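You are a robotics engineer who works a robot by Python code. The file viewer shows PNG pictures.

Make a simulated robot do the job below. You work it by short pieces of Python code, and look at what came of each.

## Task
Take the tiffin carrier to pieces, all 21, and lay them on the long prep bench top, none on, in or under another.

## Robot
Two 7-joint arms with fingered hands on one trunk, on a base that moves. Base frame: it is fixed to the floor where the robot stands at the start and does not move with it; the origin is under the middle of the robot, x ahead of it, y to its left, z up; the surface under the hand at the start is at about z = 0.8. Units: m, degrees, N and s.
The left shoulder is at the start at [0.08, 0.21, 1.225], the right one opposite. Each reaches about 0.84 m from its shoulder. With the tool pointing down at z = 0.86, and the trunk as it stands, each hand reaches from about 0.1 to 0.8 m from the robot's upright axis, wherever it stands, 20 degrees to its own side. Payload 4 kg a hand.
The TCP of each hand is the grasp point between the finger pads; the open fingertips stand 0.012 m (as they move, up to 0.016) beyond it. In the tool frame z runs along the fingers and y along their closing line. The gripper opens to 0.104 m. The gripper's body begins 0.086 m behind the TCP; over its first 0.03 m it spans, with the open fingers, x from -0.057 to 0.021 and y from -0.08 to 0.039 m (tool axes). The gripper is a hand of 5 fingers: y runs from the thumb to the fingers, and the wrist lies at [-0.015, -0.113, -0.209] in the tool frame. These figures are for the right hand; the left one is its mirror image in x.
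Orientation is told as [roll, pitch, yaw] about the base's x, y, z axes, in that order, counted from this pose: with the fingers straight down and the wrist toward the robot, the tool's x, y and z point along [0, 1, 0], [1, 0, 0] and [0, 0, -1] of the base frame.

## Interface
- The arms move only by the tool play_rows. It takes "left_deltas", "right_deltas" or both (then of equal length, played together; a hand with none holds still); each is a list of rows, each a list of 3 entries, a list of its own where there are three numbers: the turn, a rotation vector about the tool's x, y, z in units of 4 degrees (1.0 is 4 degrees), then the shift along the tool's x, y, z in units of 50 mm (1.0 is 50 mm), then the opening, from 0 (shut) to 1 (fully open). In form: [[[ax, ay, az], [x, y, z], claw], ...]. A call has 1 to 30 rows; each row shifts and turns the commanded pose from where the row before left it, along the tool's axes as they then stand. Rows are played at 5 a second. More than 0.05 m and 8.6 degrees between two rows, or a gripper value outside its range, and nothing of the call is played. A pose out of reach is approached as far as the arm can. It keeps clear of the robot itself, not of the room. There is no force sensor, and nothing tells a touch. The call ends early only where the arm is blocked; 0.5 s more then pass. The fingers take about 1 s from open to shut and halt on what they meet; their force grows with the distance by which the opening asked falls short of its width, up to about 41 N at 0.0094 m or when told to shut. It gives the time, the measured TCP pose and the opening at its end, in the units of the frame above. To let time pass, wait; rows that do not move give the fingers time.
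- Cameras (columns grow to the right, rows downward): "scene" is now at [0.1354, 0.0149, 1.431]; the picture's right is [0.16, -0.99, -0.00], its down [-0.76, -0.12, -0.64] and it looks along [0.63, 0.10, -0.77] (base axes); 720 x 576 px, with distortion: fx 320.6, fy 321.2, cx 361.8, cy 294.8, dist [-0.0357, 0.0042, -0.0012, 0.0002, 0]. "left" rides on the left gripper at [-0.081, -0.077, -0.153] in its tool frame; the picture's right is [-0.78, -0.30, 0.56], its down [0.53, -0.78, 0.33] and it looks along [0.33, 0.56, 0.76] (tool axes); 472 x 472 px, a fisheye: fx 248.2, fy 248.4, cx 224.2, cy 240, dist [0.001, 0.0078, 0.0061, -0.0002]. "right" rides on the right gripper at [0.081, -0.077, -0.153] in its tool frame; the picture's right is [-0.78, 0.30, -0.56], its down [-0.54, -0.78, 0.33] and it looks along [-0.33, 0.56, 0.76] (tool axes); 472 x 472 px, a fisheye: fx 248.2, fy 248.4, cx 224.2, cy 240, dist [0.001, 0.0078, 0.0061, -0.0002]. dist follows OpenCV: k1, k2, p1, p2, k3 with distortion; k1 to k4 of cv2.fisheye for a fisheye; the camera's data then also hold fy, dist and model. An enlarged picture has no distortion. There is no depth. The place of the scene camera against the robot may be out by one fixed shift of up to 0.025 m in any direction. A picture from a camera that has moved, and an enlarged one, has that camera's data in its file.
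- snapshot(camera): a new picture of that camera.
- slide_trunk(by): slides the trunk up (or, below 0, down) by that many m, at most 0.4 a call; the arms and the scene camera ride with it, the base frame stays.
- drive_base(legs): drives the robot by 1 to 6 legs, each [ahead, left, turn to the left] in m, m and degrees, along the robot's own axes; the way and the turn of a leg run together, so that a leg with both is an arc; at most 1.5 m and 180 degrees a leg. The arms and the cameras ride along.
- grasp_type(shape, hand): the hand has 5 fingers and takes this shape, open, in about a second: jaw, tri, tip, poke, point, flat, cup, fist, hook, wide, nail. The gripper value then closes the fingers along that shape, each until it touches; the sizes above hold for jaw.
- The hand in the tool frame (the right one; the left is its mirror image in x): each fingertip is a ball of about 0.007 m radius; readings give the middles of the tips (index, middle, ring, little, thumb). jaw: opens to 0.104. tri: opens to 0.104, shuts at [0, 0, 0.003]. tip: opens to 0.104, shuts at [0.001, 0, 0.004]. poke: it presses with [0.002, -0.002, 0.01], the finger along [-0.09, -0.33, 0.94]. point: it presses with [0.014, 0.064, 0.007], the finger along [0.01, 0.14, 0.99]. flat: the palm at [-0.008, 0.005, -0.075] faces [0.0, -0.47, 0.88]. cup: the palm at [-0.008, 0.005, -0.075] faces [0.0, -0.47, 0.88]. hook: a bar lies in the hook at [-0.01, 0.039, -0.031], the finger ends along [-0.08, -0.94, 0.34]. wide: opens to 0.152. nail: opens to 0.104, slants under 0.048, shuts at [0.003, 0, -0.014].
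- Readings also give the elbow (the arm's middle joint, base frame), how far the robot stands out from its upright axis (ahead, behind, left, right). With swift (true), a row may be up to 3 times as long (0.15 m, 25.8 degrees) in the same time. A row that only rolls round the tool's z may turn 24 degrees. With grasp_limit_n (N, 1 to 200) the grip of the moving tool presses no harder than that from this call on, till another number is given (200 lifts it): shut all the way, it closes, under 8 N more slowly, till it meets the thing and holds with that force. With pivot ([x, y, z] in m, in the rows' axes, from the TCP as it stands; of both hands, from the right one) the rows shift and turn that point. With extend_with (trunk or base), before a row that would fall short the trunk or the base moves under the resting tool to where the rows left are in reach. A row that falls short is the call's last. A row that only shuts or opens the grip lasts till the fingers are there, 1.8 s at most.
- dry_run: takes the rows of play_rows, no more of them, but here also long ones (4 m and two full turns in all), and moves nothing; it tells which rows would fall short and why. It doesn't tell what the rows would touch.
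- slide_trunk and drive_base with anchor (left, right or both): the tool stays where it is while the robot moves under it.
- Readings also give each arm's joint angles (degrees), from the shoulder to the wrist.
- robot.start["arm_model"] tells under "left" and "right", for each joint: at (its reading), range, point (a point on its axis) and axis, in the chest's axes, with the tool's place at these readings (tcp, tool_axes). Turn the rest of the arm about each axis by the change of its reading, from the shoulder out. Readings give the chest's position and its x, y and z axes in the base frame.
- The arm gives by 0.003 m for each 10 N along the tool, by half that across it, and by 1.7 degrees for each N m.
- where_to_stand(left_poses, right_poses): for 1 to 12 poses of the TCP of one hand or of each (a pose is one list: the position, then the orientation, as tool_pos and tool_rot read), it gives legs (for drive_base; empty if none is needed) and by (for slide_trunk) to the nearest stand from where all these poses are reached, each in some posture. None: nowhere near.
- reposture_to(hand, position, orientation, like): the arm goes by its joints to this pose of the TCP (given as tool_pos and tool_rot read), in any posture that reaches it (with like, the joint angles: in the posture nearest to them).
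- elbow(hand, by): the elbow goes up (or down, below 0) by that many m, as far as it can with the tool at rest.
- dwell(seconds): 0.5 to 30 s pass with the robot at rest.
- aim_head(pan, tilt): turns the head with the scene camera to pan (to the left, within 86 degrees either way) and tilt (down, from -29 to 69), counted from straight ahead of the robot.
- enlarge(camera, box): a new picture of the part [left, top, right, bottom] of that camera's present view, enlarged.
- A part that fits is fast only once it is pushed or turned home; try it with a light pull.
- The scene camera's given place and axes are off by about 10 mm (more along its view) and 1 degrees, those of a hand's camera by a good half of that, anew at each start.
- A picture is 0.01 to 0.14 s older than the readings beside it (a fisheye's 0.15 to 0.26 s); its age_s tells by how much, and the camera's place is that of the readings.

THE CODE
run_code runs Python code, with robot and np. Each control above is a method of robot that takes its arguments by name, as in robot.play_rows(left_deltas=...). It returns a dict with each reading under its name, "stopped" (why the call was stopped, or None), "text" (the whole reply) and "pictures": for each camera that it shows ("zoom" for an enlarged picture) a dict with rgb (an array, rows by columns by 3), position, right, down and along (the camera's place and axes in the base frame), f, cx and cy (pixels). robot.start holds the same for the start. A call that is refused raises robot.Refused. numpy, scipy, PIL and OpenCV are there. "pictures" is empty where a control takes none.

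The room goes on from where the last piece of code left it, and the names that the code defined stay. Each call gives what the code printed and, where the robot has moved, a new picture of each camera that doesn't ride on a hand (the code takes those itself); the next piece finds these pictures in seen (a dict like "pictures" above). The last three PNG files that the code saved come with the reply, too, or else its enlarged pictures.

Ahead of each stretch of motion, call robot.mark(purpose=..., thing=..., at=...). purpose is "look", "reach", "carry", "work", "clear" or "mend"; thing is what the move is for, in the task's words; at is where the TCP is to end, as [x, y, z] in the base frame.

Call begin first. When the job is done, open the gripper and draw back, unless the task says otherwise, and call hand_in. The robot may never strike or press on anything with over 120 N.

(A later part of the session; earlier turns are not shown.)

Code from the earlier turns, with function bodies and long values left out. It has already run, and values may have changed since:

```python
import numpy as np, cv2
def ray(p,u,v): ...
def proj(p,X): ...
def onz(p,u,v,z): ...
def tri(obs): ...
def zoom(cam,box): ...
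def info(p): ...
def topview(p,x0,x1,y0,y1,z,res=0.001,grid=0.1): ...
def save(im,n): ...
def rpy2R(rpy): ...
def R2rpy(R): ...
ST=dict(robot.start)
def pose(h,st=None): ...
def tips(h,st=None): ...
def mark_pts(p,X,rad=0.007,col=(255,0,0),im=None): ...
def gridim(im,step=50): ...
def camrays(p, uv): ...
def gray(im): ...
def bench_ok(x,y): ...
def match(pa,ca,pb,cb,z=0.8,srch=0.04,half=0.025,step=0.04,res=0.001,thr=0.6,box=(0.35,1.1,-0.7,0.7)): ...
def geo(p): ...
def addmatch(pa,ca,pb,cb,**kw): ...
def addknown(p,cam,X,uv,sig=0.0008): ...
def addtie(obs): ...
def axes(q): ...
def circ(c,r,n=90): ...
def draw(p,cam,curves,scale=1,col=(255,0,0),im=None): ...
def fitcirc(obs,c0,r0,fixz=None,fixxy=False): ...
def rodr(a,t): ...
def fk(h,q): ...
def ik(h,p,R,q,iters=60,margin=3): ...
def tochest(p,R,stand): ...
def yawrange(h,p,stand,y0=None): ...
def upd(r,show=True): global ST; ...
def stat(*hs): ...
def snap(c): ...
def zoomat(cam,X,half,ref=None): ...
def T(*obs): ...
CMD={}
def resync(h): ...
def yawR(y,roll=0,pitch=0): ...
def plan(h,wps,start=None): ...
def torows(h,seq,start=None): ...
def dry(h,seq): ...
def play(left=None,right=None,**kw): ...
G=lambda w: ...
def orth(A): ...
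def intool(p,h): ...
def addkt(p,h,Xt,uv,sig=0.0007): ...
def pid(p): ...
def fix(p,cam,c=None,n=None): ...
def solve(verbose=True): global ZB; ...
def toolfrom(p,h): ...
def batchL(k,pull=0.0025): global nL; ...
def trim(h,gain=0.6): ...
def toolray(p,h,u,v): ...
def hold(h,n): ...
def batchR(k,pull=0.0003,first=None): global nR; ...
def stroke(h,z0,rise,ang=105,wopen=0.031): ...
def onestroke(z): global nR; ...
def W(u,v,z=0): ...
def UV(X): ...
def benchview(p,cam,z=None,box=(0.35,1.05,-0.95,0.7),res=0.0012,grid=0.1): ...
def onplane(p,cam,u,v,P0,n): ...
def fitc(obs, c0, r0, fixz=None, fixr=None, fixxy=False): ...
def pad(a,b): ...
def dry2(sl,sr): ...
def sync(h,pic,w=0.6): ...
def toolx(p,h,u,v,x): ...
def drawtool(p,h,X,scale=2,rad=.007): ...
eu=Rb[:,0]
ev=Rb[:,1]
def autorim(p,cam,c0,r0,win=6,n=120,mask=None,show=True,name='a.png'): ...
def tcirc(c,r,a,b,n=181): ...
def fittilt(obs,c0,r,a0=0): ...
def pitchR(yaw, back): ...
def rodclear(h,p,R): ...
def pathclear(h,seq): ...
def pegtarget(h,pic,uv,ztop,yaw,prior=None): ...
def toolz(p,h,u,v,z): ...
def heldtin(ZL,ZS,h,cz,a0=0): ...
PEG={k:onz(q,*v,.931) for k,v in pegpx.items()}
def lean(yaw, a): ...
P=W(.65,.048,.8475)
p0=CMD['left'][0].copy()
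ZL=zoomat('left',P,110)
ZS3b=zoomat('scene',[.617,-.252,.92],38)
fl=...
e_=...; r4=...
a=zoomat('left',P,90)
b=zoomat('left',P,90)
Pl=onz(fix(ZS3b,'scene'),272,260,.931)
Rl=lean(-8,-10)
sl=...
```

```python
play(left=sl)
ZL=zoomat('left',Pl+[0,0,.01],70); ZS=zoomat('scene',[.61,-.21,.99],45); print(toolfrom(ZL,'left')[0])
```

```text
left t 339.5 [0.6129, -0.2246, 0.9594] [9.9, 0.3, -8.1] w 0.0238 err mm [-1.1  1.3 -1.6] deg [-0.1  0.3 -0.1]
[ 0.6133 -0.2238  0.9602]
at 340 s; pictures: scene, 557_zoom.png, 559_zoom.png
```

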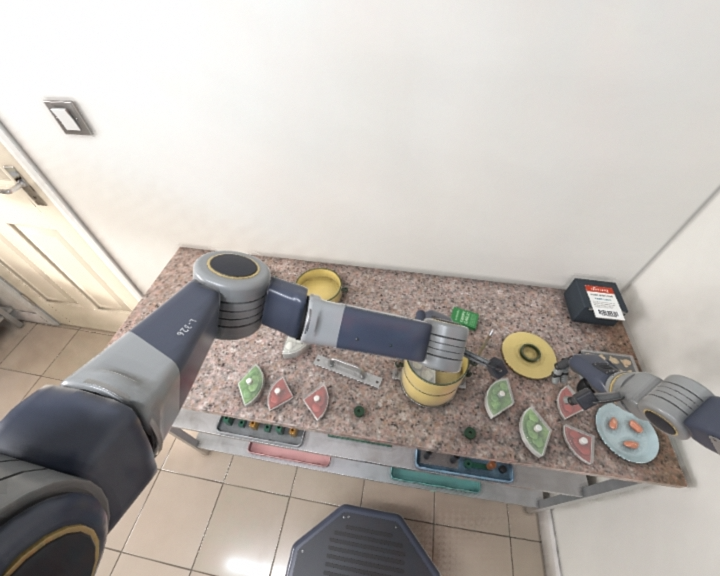

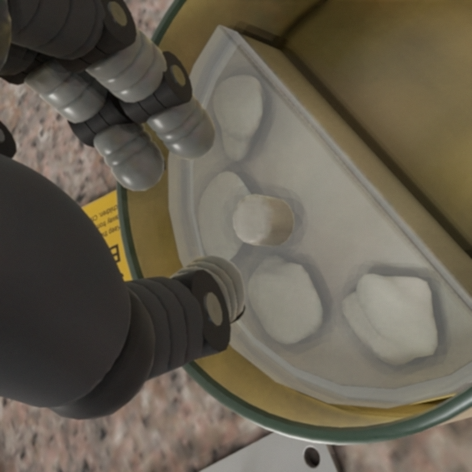

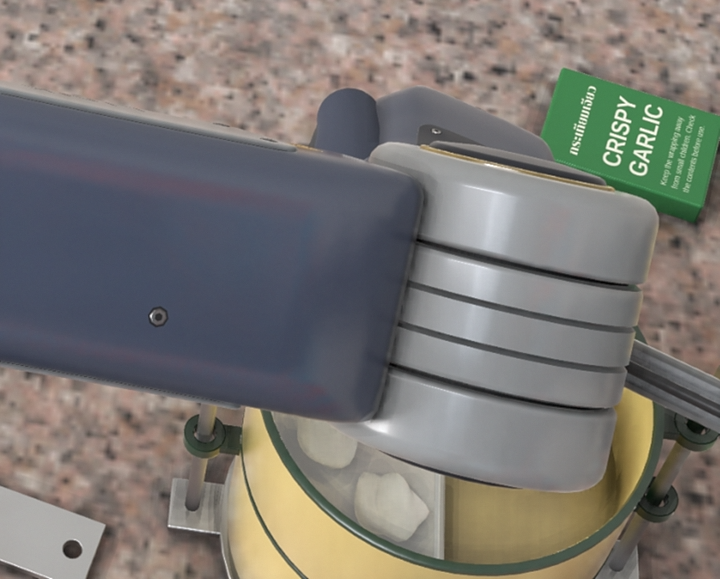

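```python
print(T((ZL,'left',251,219),(ZS3b,'scene',272,260)))
pp=toolfrom(ZL,'left')[0]; X=onz(fix(ZL,'left'),251,219,.931); rel=X-pp; print(X,rel)
CMD['left'][0]=np.array([pp[0],pp[1],0.9602])
X=X+[0,0,-.0012]-0.0008*eu-0.001*ev
play(left=plan('left',[dict(p=X+[0,0,.012],v=.01),dict(p=X,v=.004),dict(n=1)]))
b=zoomat('left',X,40); save(drawtool(b,'left',ST['left_fingertips'],2),'a.png'); print(ST['left_fingertips'],toolfrom(b,'left')[0])
```

```text
(array([ 0.614 , -0.224 ,  0.9304]), [0.0003, 0.0003])
[ 0.6133 -0.2244  0.931 ] [ 0.     -0.0006 -0.0292]
left t 340.9 [0.6128, -0.2271, 0.9302] [10.0, 0.3, -8.0] w 0.0238 err mm [ 0.2 -1.6  0.4] deg [ 0.   0.3 -0. ]
[[-0.0081, 0.0191, 0.0041], [0.0089, 0.0198, 0.0043], [0.0252, -0.007, -0.055], [0.0366, -0.0076, -0.0624], [0.0, -0.0209, 0.0035]] [ 0.6135 -0.2257  0.9301]
at 341 s; pictures: scene, a.png
```

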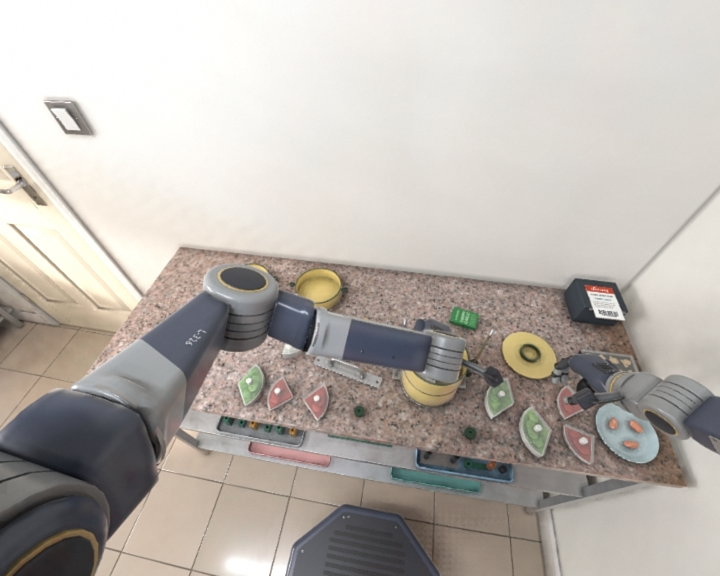

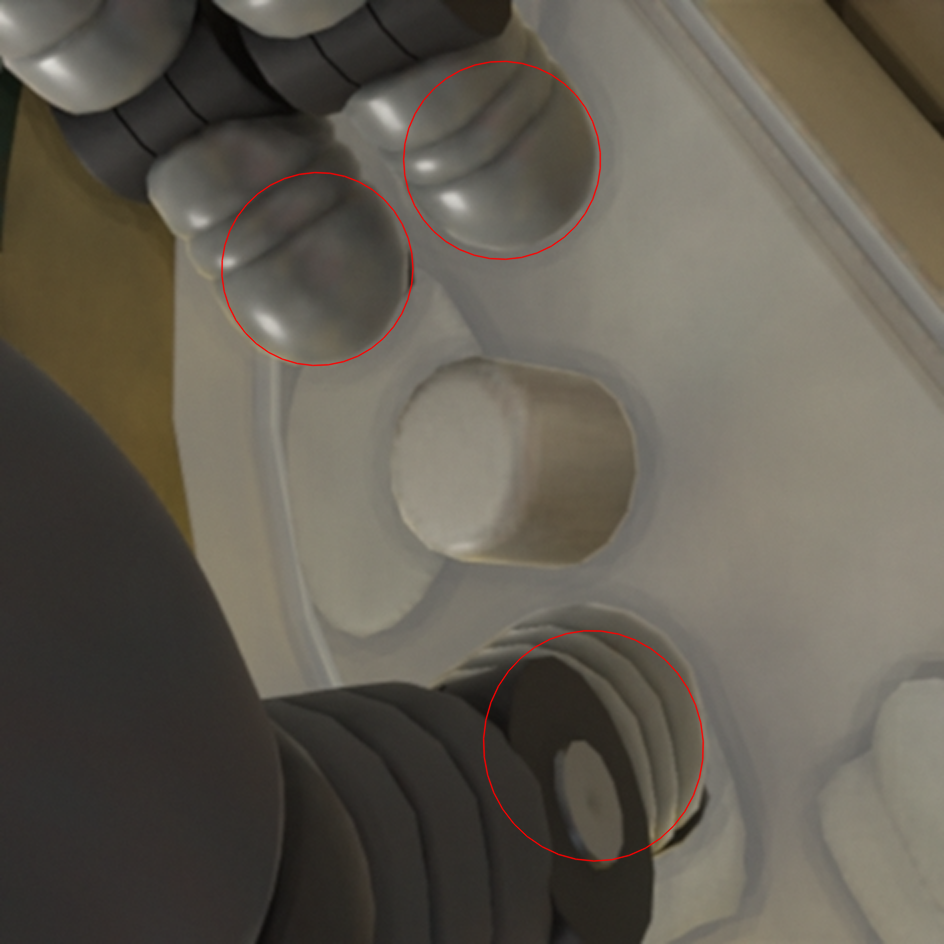

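```python
t=toolz(b,'left',254,231,.004); print(t)
d=CMD['left'][1]@np.array([t[0]+0.0003,t[1]-0.0003,0]); d[2]=0; print(d)
play(left=plan('left',[dict(dp=d,g=G(.02)),dict(g=0),dict(n=2)]),grasp_limit_n=16)
print(ST['left_fingertips']); b=zoomat('left',X,40)
```

```text
[-0.0007 -0.0011  0.004 ]
[-0.0015 -0.0002  0.    ]
left t 342.8 [0.6109, -0.2266, 0.931] [9.9, 0.3, -8.1] w 0.0052 err mm [-0.2 -0.9  1.2] deg [-0.1  0.3 -0.1]
[[-0.0077, 0.0038, 0.003], [0.0094, 0.0138, 0.0042], [0.0254, -0.0073, -0.0598], [0.0357, -0.0078, -0.0659], [-0.0005, -0.0085, 0.0015]]
at 343 s; pictures: scene, 567_zoom.png
```

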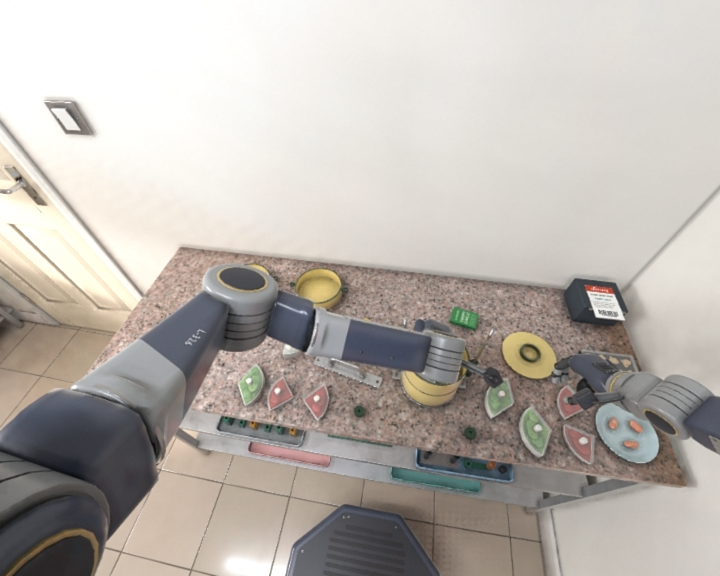

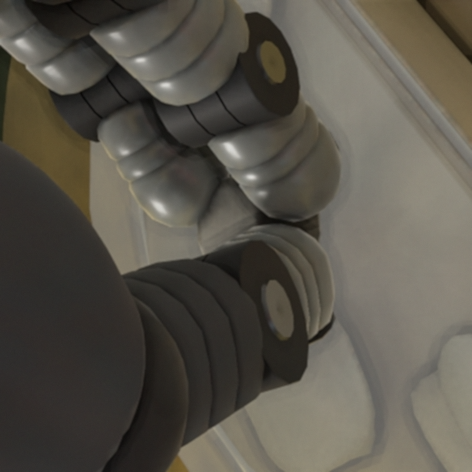

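```python
robot.mark(purpose='mend',thing='second half tub',at=np.round(X,3).tolist())
d=CMD['left'][1]@np.array([0.003,0.0008,0]); d[2]=-0.001
play(left=plan('left',[dict(g=G(.018)),dict(dp=d,n=2),dict(g=0),dict(n=2)]),grasp_limit_n=16)
print(ST['left_fingertips']); b=zoomat('left',X,40)
```

```text
left t 345.9 [0.6119, -0.2242, 0.9286] [9.9, 0.3, -8.1] w 0.0037 err mm [-0.4 -1.3 -0.2] deg [-0.1  0.3 -0.1]
[[-0.0072, 0.0068, 0.0035], [0.0088, 0.0097, 0.0036], [0.0239, -0.0075, -0.0631], [0.0365, -0.0077, -0.0676], [0.0, -0.0101, 0.003]]
at 346 s; pictures: scene, 571_zoom.png
```

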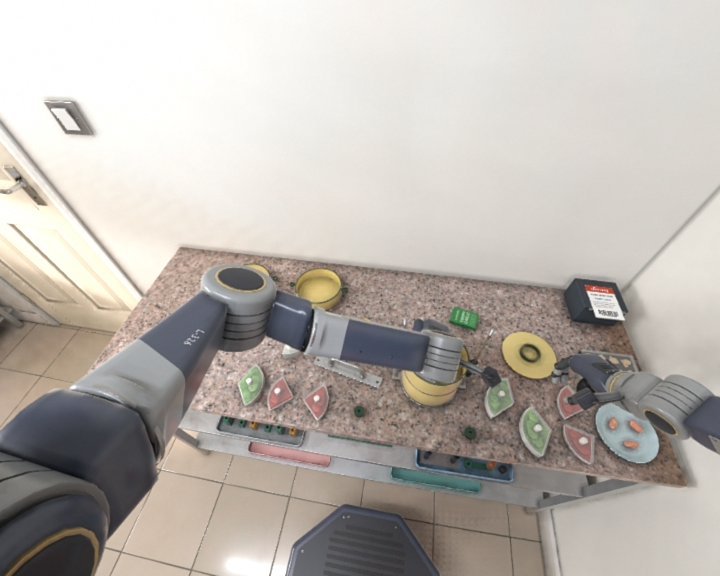

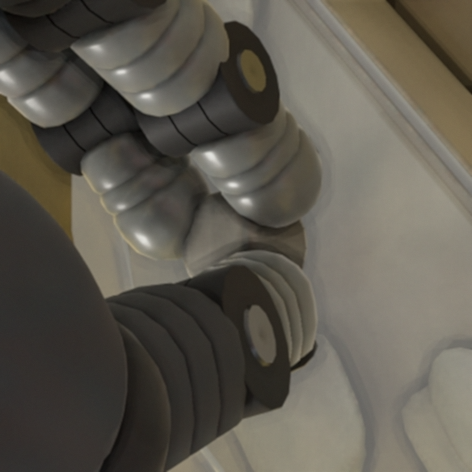

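```python
P=W(.65,.128,.848)
robot.mark(purpose='carry',thing='second half tub',at=np.round(P,3).tolist())
play(left=plan('left',[dict(dp=np.array([0,0,.008])-.002*ev,v=.004),dict(dp=np.array([0,0,.03])-.005*ev,v=.01)]))
print(ST['left_fingertips']); c=zoomat('left',pose('left')[0],100); ZR=zoomat('right',pose('left')[0]+[0,0,-.02],40)
```

```text
left t 347.8 [0.614, -0.2305, 0.9662] [10.0, 0.3, -8.1] w 0.0035 err mm [ 1.  -0.6 -0.6] deg [ 0.   0.3 -0.1]
[[-0.0083, 0.0047, 0.0029], [0.0088, 0.0097, 0.0036], [0.025, -0.004, -0.0654], [0.0373, -0.0062, -0.0704], [0.0, -0.0101, 0.003]]
at 348 s; pictures: scene, 575_zoom.png, 577_zoom.png
```

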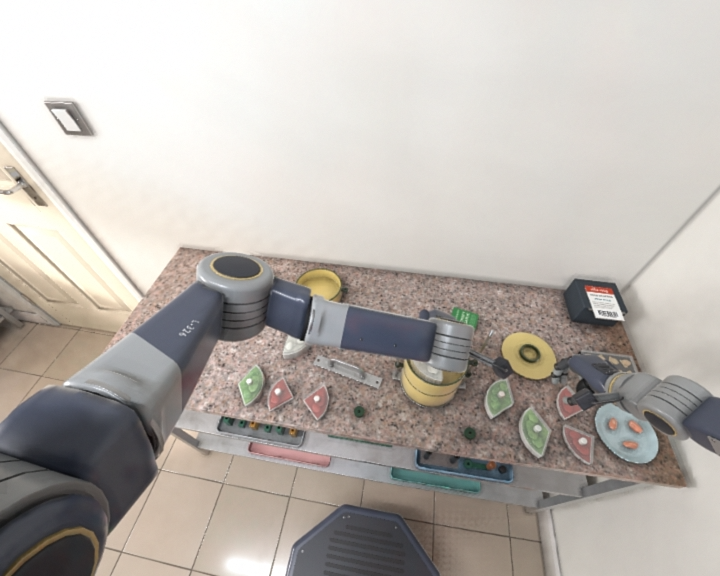

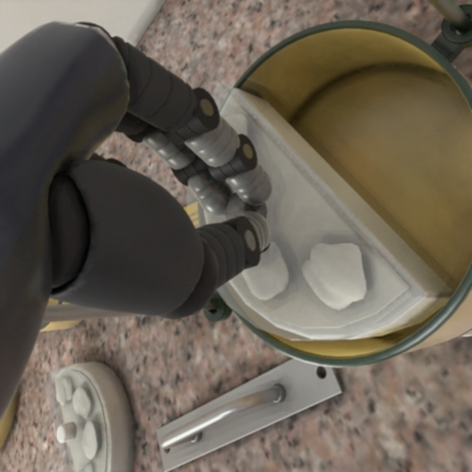

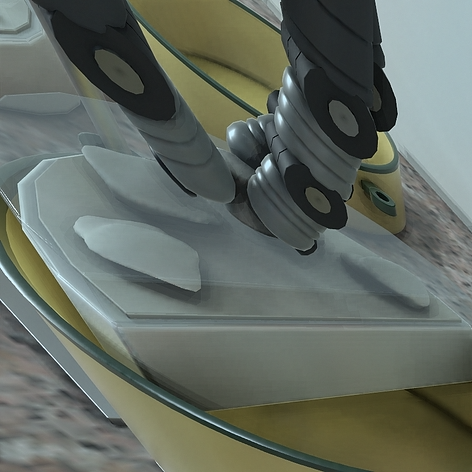

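```python
p0=CMD['left'][0].copy(); P=W(.65,.13,.8478)
sl=plan('left',[dict(p=[p0[0],p0[1]-.005,1.005],v=.02),dict(p=W(.495,-.30,1.012),v=.034),dict(p=W(.47,-.22,1.01),v=.04),dict(p=W(.49,-.09,.99),v=.042),dict(p=W(.63,.11,.94),v=.042),dict(p=P+[0,0,.035],v=.03),dict(p=P+[0,0,.015],n=2)])
print(len(sl),pathclear('left',sl)); dry('left',sl)
play(left=sl); print(ST['left_fingertips'])
ZL=zoomat('left',P,110); ZS3b=zoomat('scene',[.617,-.252,.92],38); print(toolfrom(ZL,'left')[0])
```

```text
23 (0.0233, 10, 0, 0)
every row is in reach
left fingertips at the last pose, as now bent (base frame): [[0.637, 0.184, 0.858], [0.645, 0.202, 0.86], [0.632, 0.207, 0.932], [0.631, 0.218, 0.938], [0.624, 0.195, 0.859]]
left t 352.8 [0.6331, 0.1934, 0.8629] [10.0, 0.2, -8.1] w 0.0005 err mm [-0.4 -1.6  0.1] deg [ 0.   0.2 -0.1]
[[-0.0088, 0.0026, 0.0026], [0.0096, 0.0047, 0.0037], [0.025, -0.004, -0.0654], [0.0373, -0.0062, -0.0704], [0.0002, 0.0002, 0.0003]]
[0.6325 0.1941 0.863 ]
at 353 s; pictures: scene, 582_zoom.png, 584_zoom.png
```

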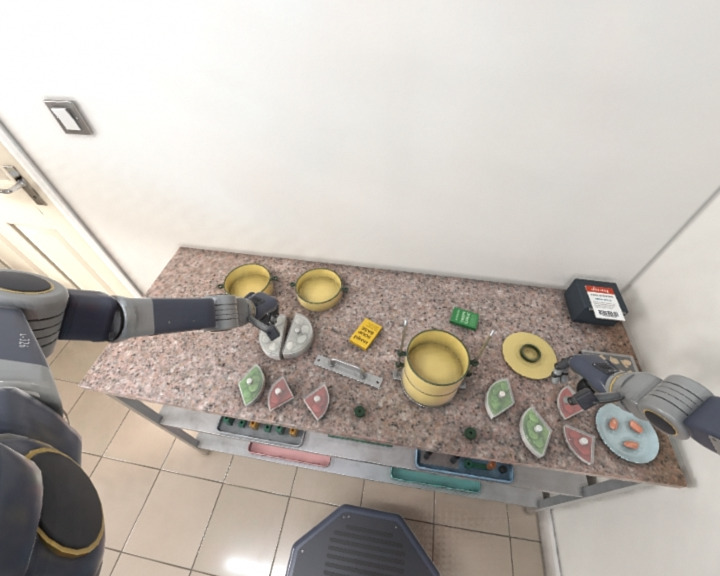

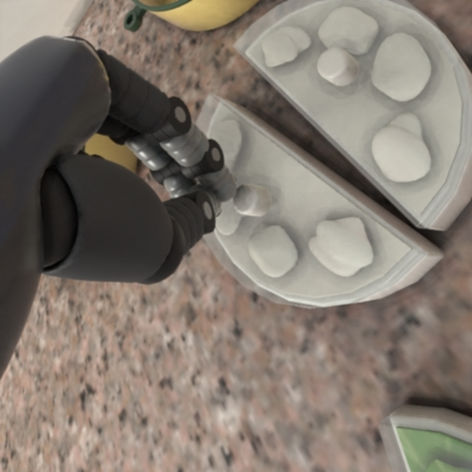

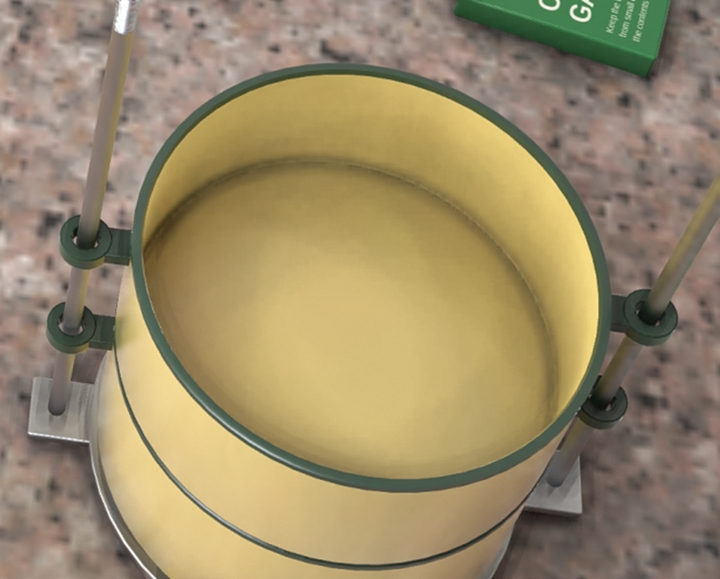

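```python
ps=autorim(ZS3b,'scene',[.6165,-.2513,.936],.0686,win=16); c,e_=fitc([(ZS3b,'scene',ps)],[.6165,-.2513,.936],.0686,fixz=.936); print(c,e_)
Xp=np.array([c[0],c[1],.936])-0.0682*eu
robot.mark(purpose='reach',thing='third tin',at=np.round(Xp-[0,0,.011],3).tolist())
sl=plan('left',[dict(dp=[0,0,.04],v=.02),dict(p=W(.53,-.05,.97),R=pitchR(2,8),g=G(.03),v=.04),dict(p=W(.49,-.22,1.0),R=pitchR(5.8,18),v=.04),dict(p=Xp+[-.006,0,.05],R=pitchR(5.8,21),v=.035),dict(p=Xp+[0,0,.028],v=.012),dict(n=1)])
print(len(sl),pathclear('left',sl)); dry('left',sl)
play(left=sl)
ZL=zoomat('left',Xp+[.04,0,0],110); ZS=zoomat('scene',[.617,-.252,.93],40); a=zoomat('scene',W(.65,.09,.82),34)
```

```text
[ 0.6168 -0.2513  0.936   0.0689] 0.001
19 (0.0463, 5, 0, 13)
every row is in reach
left fingertips at the last pose, as now bent (base frame): [[0.553, -0.268, 0.963], [0.554, -0.25, 0.963], [0.52, -0.238, 1.024], [0.515, -0.226, 1.027], [0.549, -0.259, 0.964]]
left t 357.0 [0.5485, -0.2605, 0.9645] [0.1, -20.7, 5.8] w 0.0287 err mm [-0.5 -2.3  0.5] deg [0.1 0.3 0. ]
at 357 s; pictures: scene, 589_zoom.png, 591_zoom.png, 593_zoom.png
```

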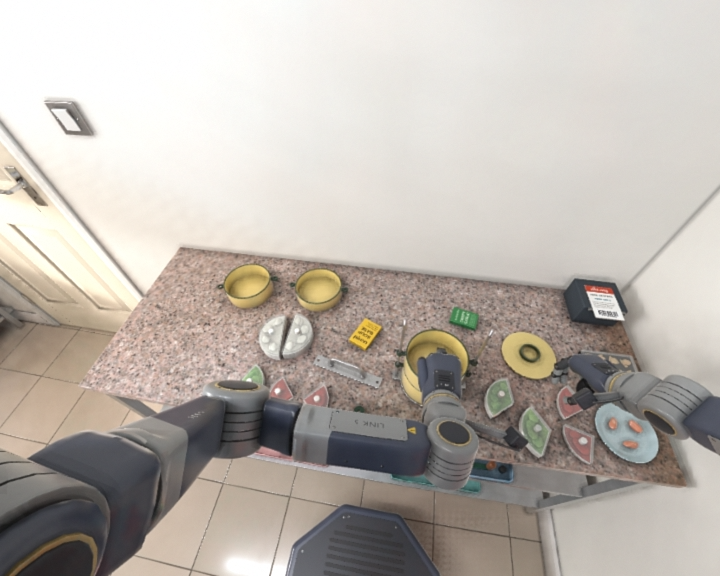

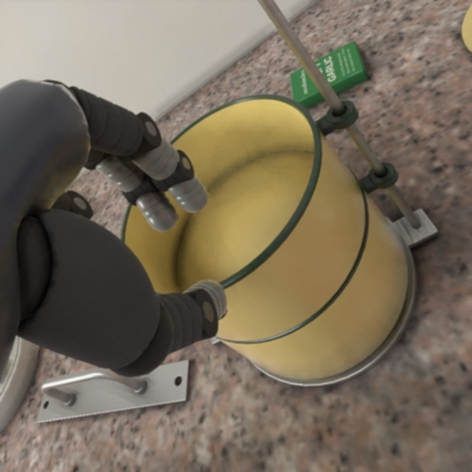

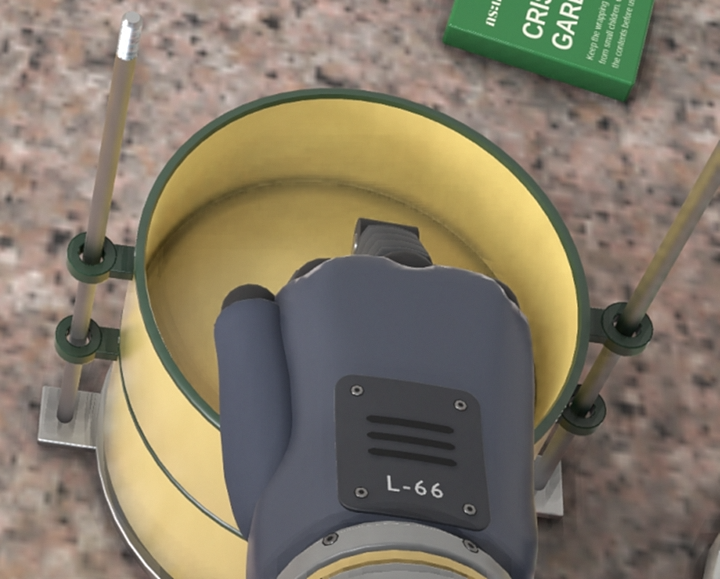

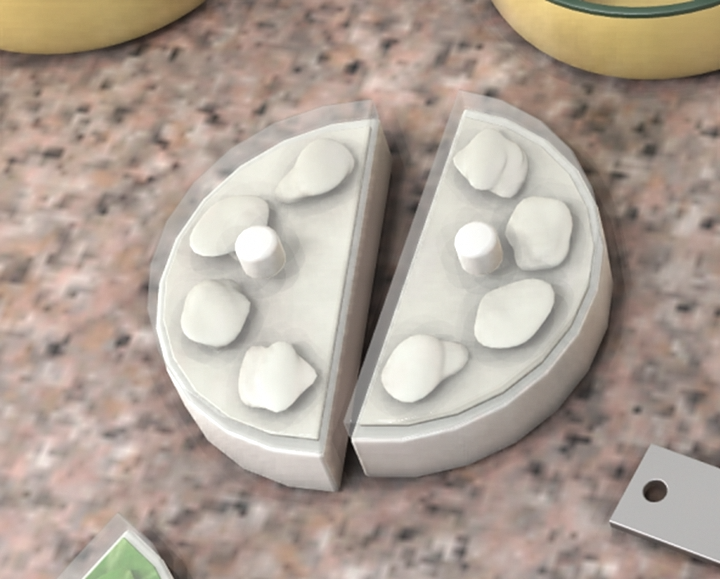

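```python
def rimfit(pic,h,c0,z):
    pl=autorim(pic,h,[c0[0],c0[1],z],.0686,win=12)
    for _ in range(3):
        c,e_=fitc([(pic,h,pl)],[c0[0],c0[1],z],.0686,fixz=z)
        cc=proj(fix(pic,h),circ(c[:3],c[3],1441)); dd=np.array([np.linalg.norm(cc-p,axis=1).min() for p in pl]); pl=pl[dd<max(1.0,2.5*np.median(dd))]
    print(len(pl),c,e_); return c
c=rimfit(ZL,'left',[.6168,-.2513],.936); pp=toolfrom(ZL,'left')[0]; print(pp,CMD['left'][0])
CMD['left'][0]=np.array([pp[0],pp[1],.5*(pp[2]+CMD['left'][0][2])])
Xp=np.array([c[0],c[1],.936-.011])-(c[3]-0.0002)*eu; print(Xp)
play(left=plan('left',[dict(p=Xp+[0,0,.015],v=.012),dict(p=Xp,v=.006),dict(g=G(.014)),dict(g=G(.005),n=2),dict(g=0),dict(n=1)]),grasp_limit_n=32); print(ST['left_fingertips'])
a=zoomat('left',Xp+[.04,0,0],110)
Pt=W(.645,.385,.847)
robot.mark(purpose='carry',thing='third tin',at=np.round(Pt,3).tolist())
play(left=plan('left',[dict(dp=[0,0,.005],R=pitchR(5.8,30),n=3),dict(dp=[0,0,.012],v=.006)])); print(ST['left_fingertips'])
ZL=zoomat('left',Xp+[.04,0,0.015],110); ZS=zoomat('scene',[.617,-.252,.95],42); ZR=zoomat('right',[.617,-.252,.90],70)
save(np.hstack([a['rgb'],ZL['rgb'],ZR['rgb']]),'a.png'); save(ZS['rgb'],'b.png')
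c,a_,b_=heldtin(ZL,ZS,'left',.008)
```

```text
41 [ 0.6154 -0.2517  0.936   0.068 ] 0.0003
[ 0.5487 -0.259   0.9657] [ 0.549  -0.2582  0.964 ]
[ 0.5479 -0.2585  0.925 ]
left t 360.3 [0.5478, -0.2584, 0.9241] [-0.1, -20.7, 5.8] w 0.0061 err mm [-0.1  0.1 -0.9] deg [-0.1  0.3 -0. ]
[[-0.0086, 0.0089, 0.0027], [0.0093, 0.0086, 0.0037], [0.0246, -0.0069, -0.0637], [0.0359, -0.0071, -0.0689], [-0.0012, -0.0045, 0.0006]]
left t 361.8 [0.5485, -0.2592, 0.9415] [0.0, -29.6, 5.7] w 0.0046 err mm [ 0.6 -0.7 -0.5] deg [-0.   0.4 -0.1]
[[-0.0086, 0.0089, 0.0027], [0.0063, 0.0089, 0.0029], [0.0247, -0.0037, -0.0661], [0.0374, -0.0067, -0.0703], [-0.0025, -0.0032, -0.0003]]
36 82 centre [ 0.6193 -0.2513  0.9516] rel [0.0726 0.0011 0.0102] sag -0.5 side -1.0 res 0.0002
at 362 s; pictures: scene, a.png, b.png
```

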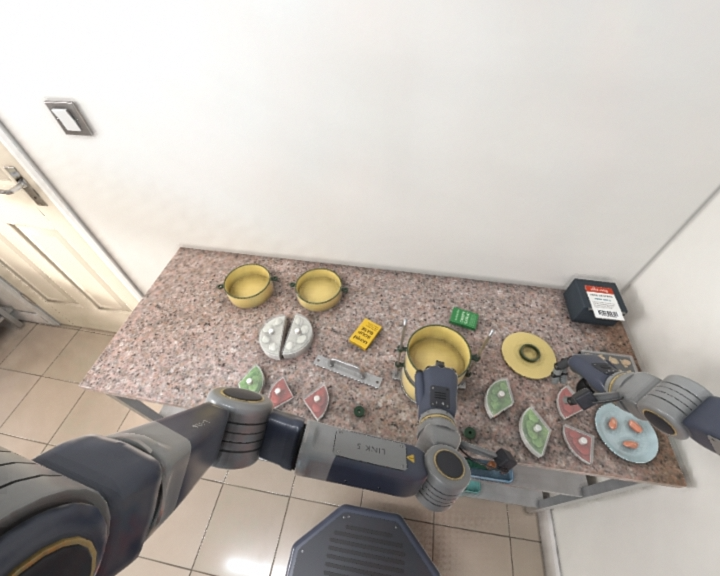

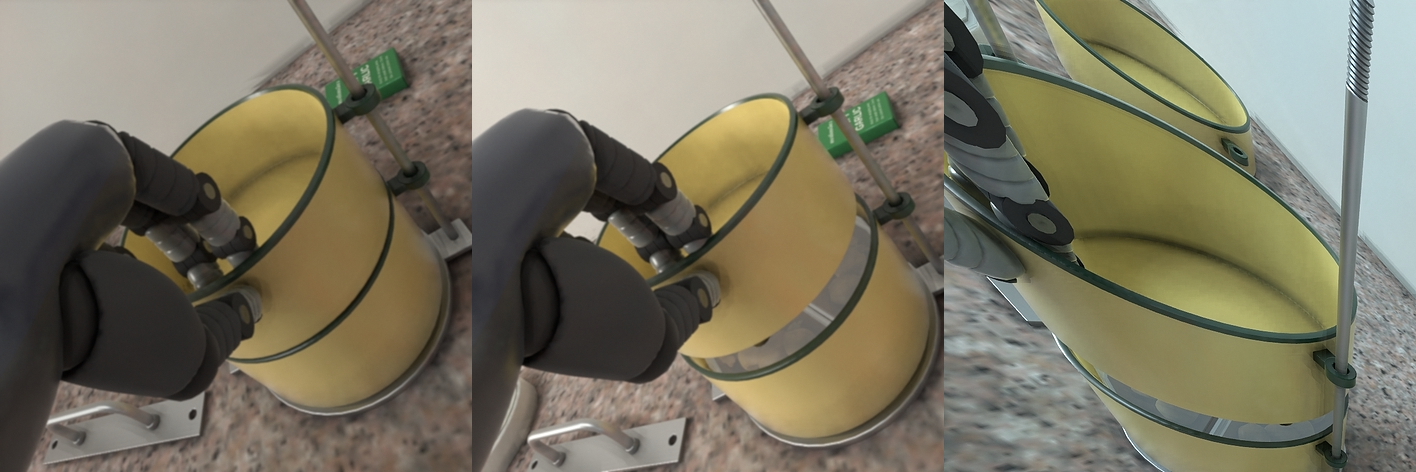

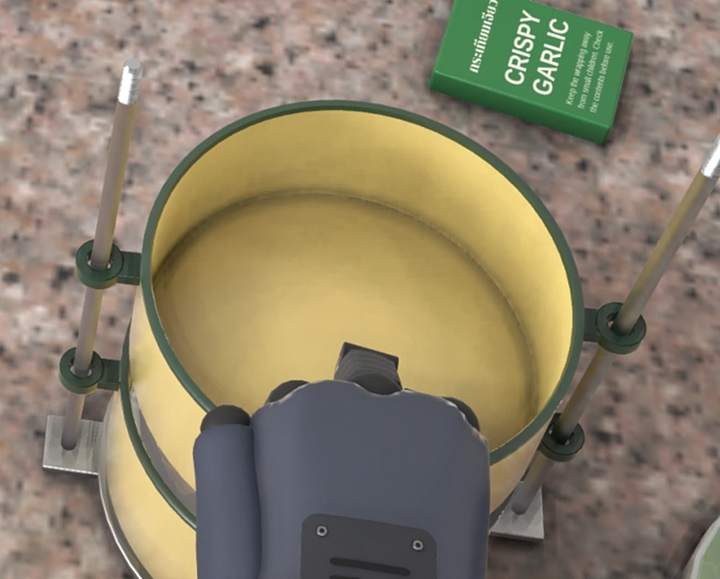

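```python
p0=CMD['left'][0].copy()-0.0015*eu
sl=plan('left',[dict(p=[p0[0],p0[1],.965],v=.01),dict(p=[p0[0],p0[1],1.07],v=.016),dict(p=[p0[0],p0[1],1.125],v=.028)])
dry('left',sl); play(left=sl); print(ST['left_fingertips'])
ZL=zoomat('left',pose('left')[0]+[.05,0,-.03],140); ZS=zoomat('scene',[.617,-.252,1.03],65)
c,a_,b_=heldtin(ZL,ZS,'left',.009)
```

```text
every row is in reach
left fingertips at the last pose, as now bent (base frame): [[0.557, -0.267, 1.126], [0.556, -0.251, 1.126], [0.509, -0.238, 1.18], [0.504, -0.226, 1.182], [0.544, -0.262, 1.123]]
left t 364.7 [0.5469, -0.259, 1.1241] [0.3, -29.4, 5.6] w 0.0045 err mm [ 0.4 -0.3 -0.9] deg [ 0.2  0.6 -0.1]
[[-0.0103, 0.0091, 0.0036], [0.0063, 0.0089, 0.0029], [0.0247, -0.0037, -0.0661], [0.0374, -0.0067, -0.0703], [-0.0025, -0.0032, -0.0003]]
22 82 centre [ 0.6173 -0.2541  1.1354] rel [ 0.0712 -0.0027  0.0106] sag -0.2 side -0.0 res 0.0002
at 365 s; pictures: scene, 609_zoom.png, 611_zoom.png
```

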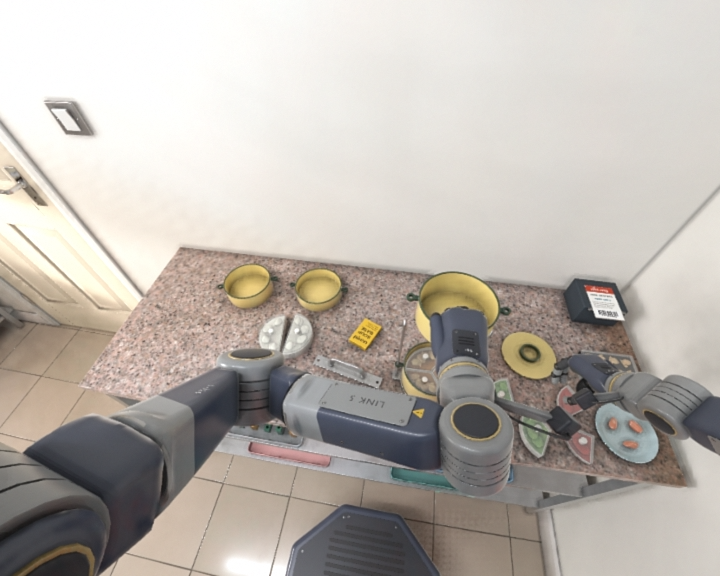

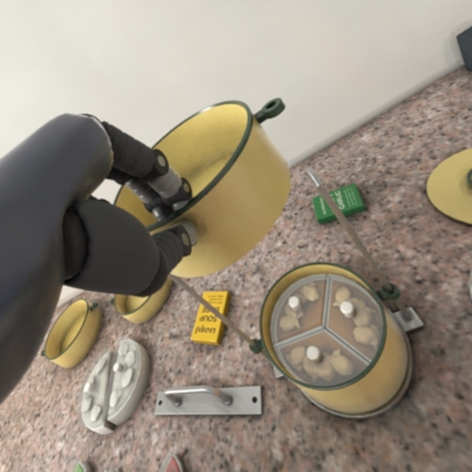

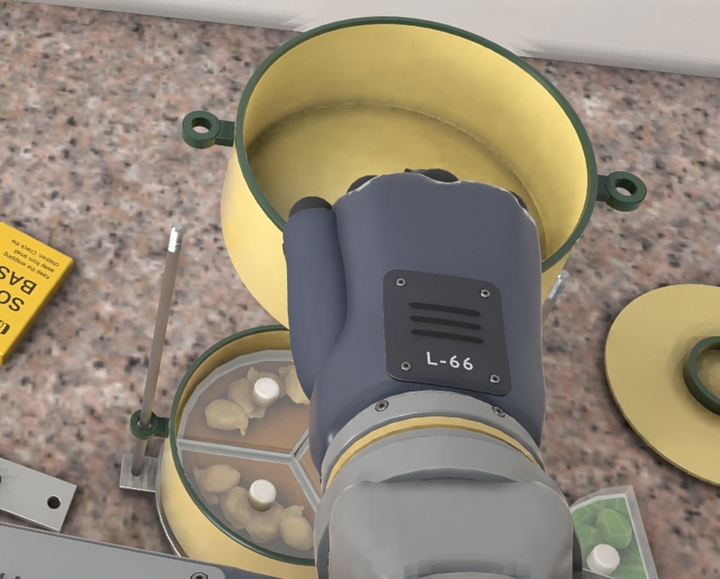

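```python
Pt=W(.64,.40,.8475); Rp=pitchR(42,30)
sl=plan('left',[dict(p=[p0[0]+.003,p0[1]+.03,1.138],v=.02),dict(p=[p0[0]+.015,p0[1]+.13,1.14],v=.035),dict(p=[.58,.15,1.08],R=pitchR(24,30),v=.042),dict(p=Pt+[-.01,-.045,.115],R=Rp,v=.042),dict(p=Pt+[0,0,.03],v=.03),dict(p=Pt+[0,0,.015],n=2)])
print(len(sl)); r=dry('left',sl+plan('left',[dict(p=Pt)],start=sl[-1]))
if 'fall short' not in r['text']:
    play(left=sl); print(ST['left_fingertips'])
    ZL=zoomat('left',pose('left')[0]+[.04,.03,-.01],120); ZS=zoomat('scene',pose('left')[0]+[.04,.04,0],55); ZS4=zoomat('scene',[.617,-.252,.88],34)
    print(toolfrom(ZL,'left')[0])
```

```text
25
every row is in reach
left fingertips at the last pose, as now bent (base frame): [[0.61, 0.461, 0.848], [0.599, 0.474, 0.848], [0.553, 0.456, 0.902], [0.542, 0.463, 0.904], [0.595, 0.458, 0.844]]
left t 370.5 [0.5957, 0.4642, 0.8604] [-0.1, -29.7, 41.9] w 0.0046 err mm [-0.6  1.6 -2.1] deg [-0.3  0.2 -0.1]
[[-0.0111, 0.0064, 0.0036], [0.0087, 0.0082, 0.0033], [0.0247, -0.0037, -0.0661], [0.0374, -0.0067, -0.0703], [0.0002, -0.0048, 0.0007]]
[0.5954 0.464  0.862 ]
at 370 s; pictures: scene, 616_zoom.png, 618_zoom.png, 620_zoom.png
```

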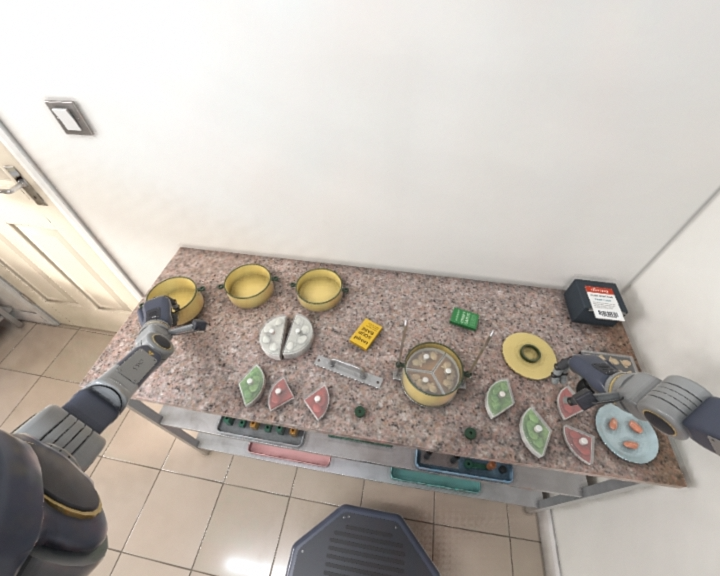

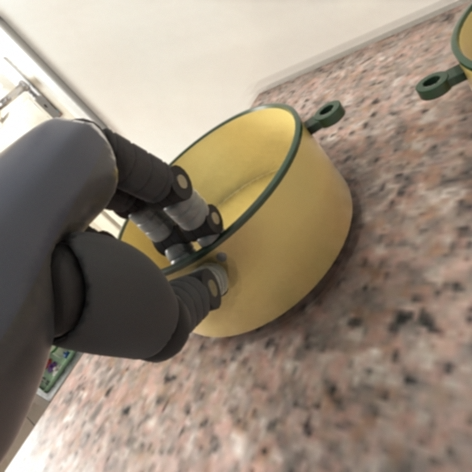

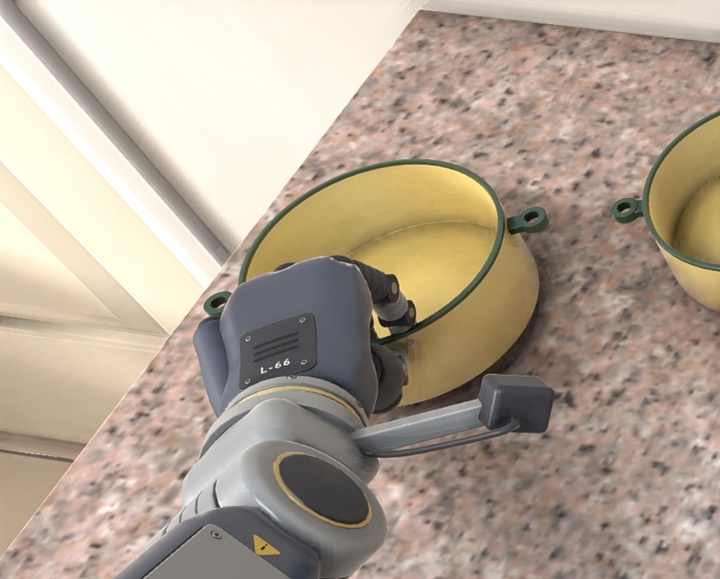

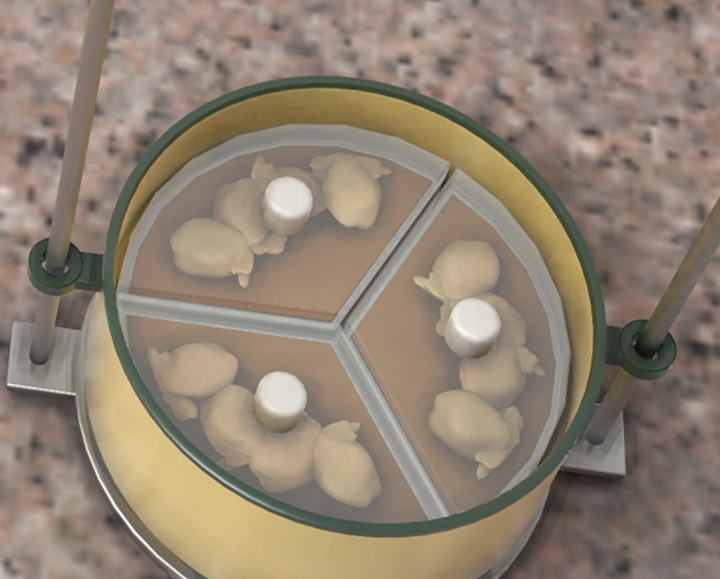

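```python
play(left=plan('left',[dict(p=Pt+[0,0,.006],v=.005),dict(p=Pt,v=.003),dict(g=G(.012),n=2),dict(g=G(.028))]))
print(ST['left_fingertips'])
a=zoomat('left',pose('left')[0]+[.04,.03,-.01],110)
q=fix(ZS4,'scene'); pegpx={'bl':(289,196),'r':(476,319),'fl':(281,392)}
rp=autorim(ZS4,'scene',[.6165,-.2513,.88],.0686,win=16); rim4,e_=fitc([(ZS4,'scene',rp)],[.6165,-.2513,.88],.0686,fixr=.0686); print(len(rp),rim4,e_)
for z in (.873,.875,.877):
    Ps={k:onz(q,*v,z) for k,v in pegpx.items()}; c=np.mean(list(Ps.values()),0); print(z,c,[round(np.linalg.norm(p-c),4) for p in Ps.values()],[round(np.degrees(np.arctan2(*(p-c)[1::-1])),1) for p in Ps.values()])
ZRp=zoomat('right',W(.57,-.485,.838),14); ZRq=zoomat('right',[.617,-.252,.87],45)
```

```text
left t 373.6 [0.5971, 0.4626, 0.8454] [0.1, -30.0, 42.0] w 0.0275 err mm [ 0.8 -0.  -2.1] deg [0.1 0.1 0. ]
[[-0.0087, 0.021, 0.0038], [0.0085, 0.0213, 0.0037], [0.0244, -0.0072, -0.0558], [0.0372, -0.0078, -0.062], [-0.0005, -0.0216, 0.0023]]
107 [ 0.6161 -0.2514  0.88    0.0686] 0.0007
0.873 [ 0.6169 -0.2515  0.873 ] [np.float64(0.0356), np.float64(0.0358), np.float64(0.0356)] [np.float64(36.0), np.float64(-84.1), np.float64(155.7)]
0.875 [ 0.6158 -0.2513  0.875 ] [np.float64(0.0355), np.float64(0.0357), np.float64(0.0355)] [np.float64(36.0), np.float64(-84.1), np.float64(155.7)]
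0.877 [ 0.6148 -0.2511  0.877 ] [np.float64(0.0354), np.float64(0.0356), np.float64(0.0354)] [np.float64(36.0), np.float64(-84.1), np.float64(155.7)]
at 374 s; pictures: scene, 624_zoom.png, 626_zoom.png, 628_zoom.png
```

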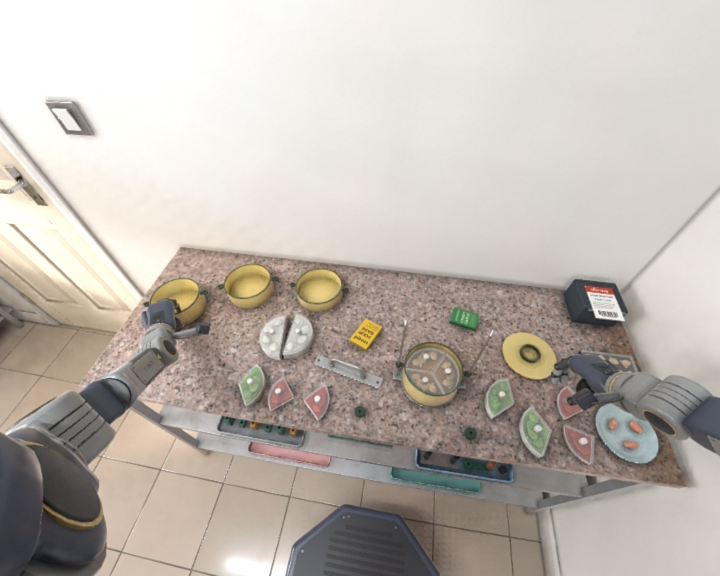

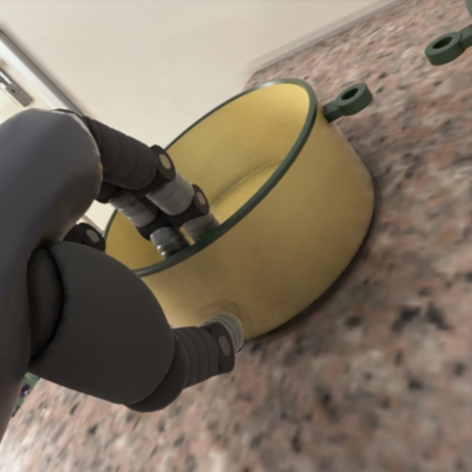

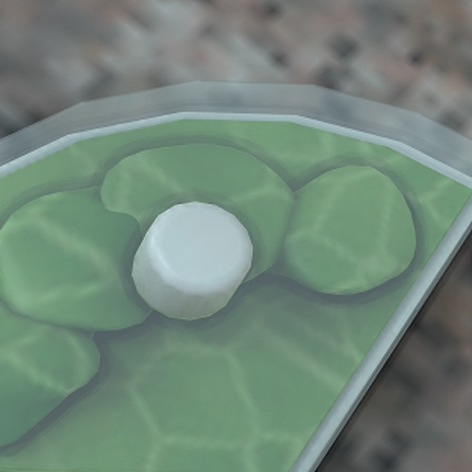

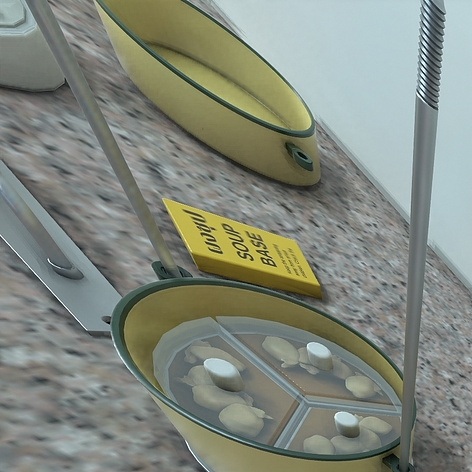

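```python
for k,uv in (('fl',(223,369)),('bl',(320,350)),('r',(347,419))): print(k,T((ZRq,'right',*uv),(ZS4,'scene',*pegpx[k])))
print('DIP',toolx(a,'left',200,197,-.0165),'PIP',toolx(a,'left',166,161,-.017),'thumb IP',toolx(a,'left',224,345,-.009))
C4=np.array([.6163,-.2513]); PEG={k:onz(q,*v,.8745) for k,v in pegpx.items()}
def wallclear(h,p,R,w=.024,rim=.881):
    y=w/2+.0075; best=9
    for a_,b_,r in(((.009,y,.004),(.009,y+.012,-.009),.0078),((-.009,y,.004),(-.009,y+.012,-.009),.0078),((0,-y,.003),(0,-y-.014,-.018),.0085)):
        a_=np.array(a_);b_=np.array(b_); P=p+(a_+np.linspace(0,1,15)[:,None]*(b_-a_))@R.T
        rad=np.linalg.norm(P[:,:2]-C4,axis=1); d=np.where(P[:,2]<rim,.0672-rad,np.hypot(np.maximum(.0672-rad,0),P[:,2]-rim))-r
        best=min(best,d.min())
    return round(best*1000)
for k,h,ys in(('r','left',(0,6,12)),('fl','left',(10,20,25,30,35,40)),('fl','right',(10,20,30,40)),('bl','right',(-30,-25,-20,-15,-10,0,6)),('bl','left',(-20,-10,0,6,20,30,60,70,80))):
    p=PEG[k]-[0,0,.0025]; print(k,h,[(y,round(rodclear(h,p,yawR(y))[0]*1000),rodclear(h,p,yawR(y))[1],wallclear(h,p,yawR(y),.022)) for y in ys])
```

```text
fl (array([ 0.5863, -0.2371,  0.869 ]), [0.0001, 0.0001])
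bl (array([ 0.6477, -0.2308,  0.8699]), [0.0002, 0.0002])
r (array([ 0.6222, -0.2875,  0.8703]), [0.0001, 0.0001])
DIP [-0.0165  0.0299 -0.0095] PIP [-0.017   0.0395 -0.0297] thumb IP [-0.009  -0.0317 -0.018 ]
r left [(0, 23, 15, 3), (6, 24, 15, 5), (12, 24, 15, 8)]
fl left [(10, 5, 11, -2), (20, 7, 11, 0), (25, 10, 11, 1), (30, 14, 8, 2), (35, 14, 8, 3), (40, 15, 8, 4)]
fl right [(10, 38, 15, -2), (20, 33, 2, 0), (30, 26, 2, 2), (40, 20, 2, 4)]
bl right [(-30, -3, 20, -2), (-25, 0, 20, -3), (-20, 6, 20, -4), (-15, 11, 20, -5), (-10, 16, 20, -5), (0, 22, 21, -7), (6, 27, 21, -7)]
bl left [(-20, -12, 18, -4), (-10, -2, 18, -5), (0, 7, 18, -7), (6, 10, 16, -7), (20, 1, 21, -8), (30, -15, 21, -7), (60, -2, 19, -8), (70, -19, 19, -7), (80, -36, 19, -6)]
at 374 s; pictures: none, as the robot has not moved
```

```python
trim('left')
Pr=np.array([.6212,-.287,.872])
robot.mark(purpose='reach',thing='first deep tub',at=np.round(Pr,3).tolist())
sl=plan('left',[dict(dp=[0,0,.04],v=.014),dict(p=W(.56,.25,.95),R=pitchR(28,18),v=.04),dict(p=W(.49,-.08,.965),R=pitchR(8,2),v=.044),dict(p=W(.485,-.24,.955),yaw=6,v=.04),dict(p=W(.53,-.33,.94),g=G(.023),v=.035),dict(p=Pr+[-.008,0,.045],v=.03),dict(p=Pr+[0,0,.030],v=.012),dict(n=1)])
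print(len(sl),pathclear('left',sl)); r=dry('left',sl)
r2=robot.dry_run(left_deltas=torows('left',[sl[-1],(Pr-[0,0,.004],sl[-1][1],sl[-1][2])])); print(r2['text'][:200])
```

```text
29 (0.0238, 15, 1, 26)
every row is in reach
left fingertips at the last pose, as now bent (base frame): [[0.644, -0.293, 0.899], [0.642, -0.276, 0.899], [0.612, -0.263, 0.959], [0.61, -0.251, 0.965], [0.6, -0.29, 0.9]]
every row is in reach
left fingertips at the last pose, as now bent (base frame): [[0.643, -0.293, 0.864], [0.641, -0.276, 0.864], [0.612, -0.263, 0.924], [0.609, -0.251, 0.93], [0.599, -0.29, 0.865]]
at 374 s; pictures: scene
```

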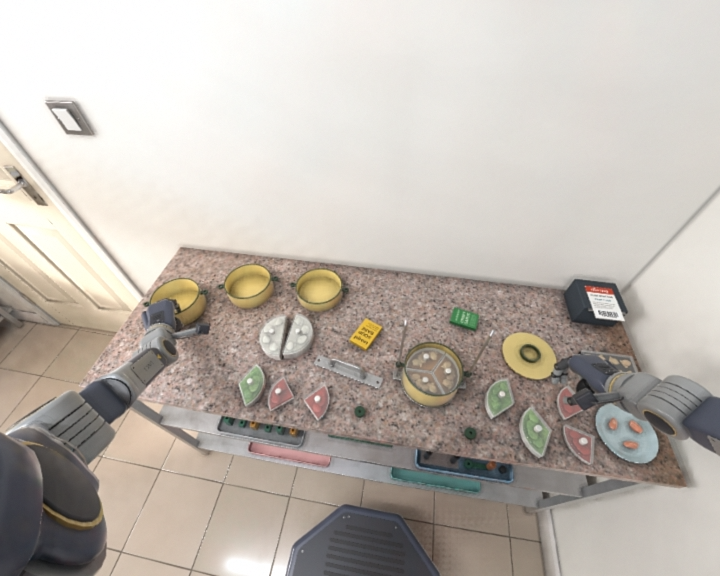

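```python
play(left=sl)
ZL=zoomat('left',Pr+[0,0,.005],70); print(toolfrom(ZL,'left')[0])
```

```text
left t 380.2 [0.6224, -0.2874, 0.9036] [-0.3, 0.2, 6.3] w 0.0236 err mm [ 1.2 -0.4  1.6] deg [-0.3  0.2  0.3]
[ 0.622  -0.2872  0.904 ]
at 380 s; pictures: scene, 635_zoom.png
```

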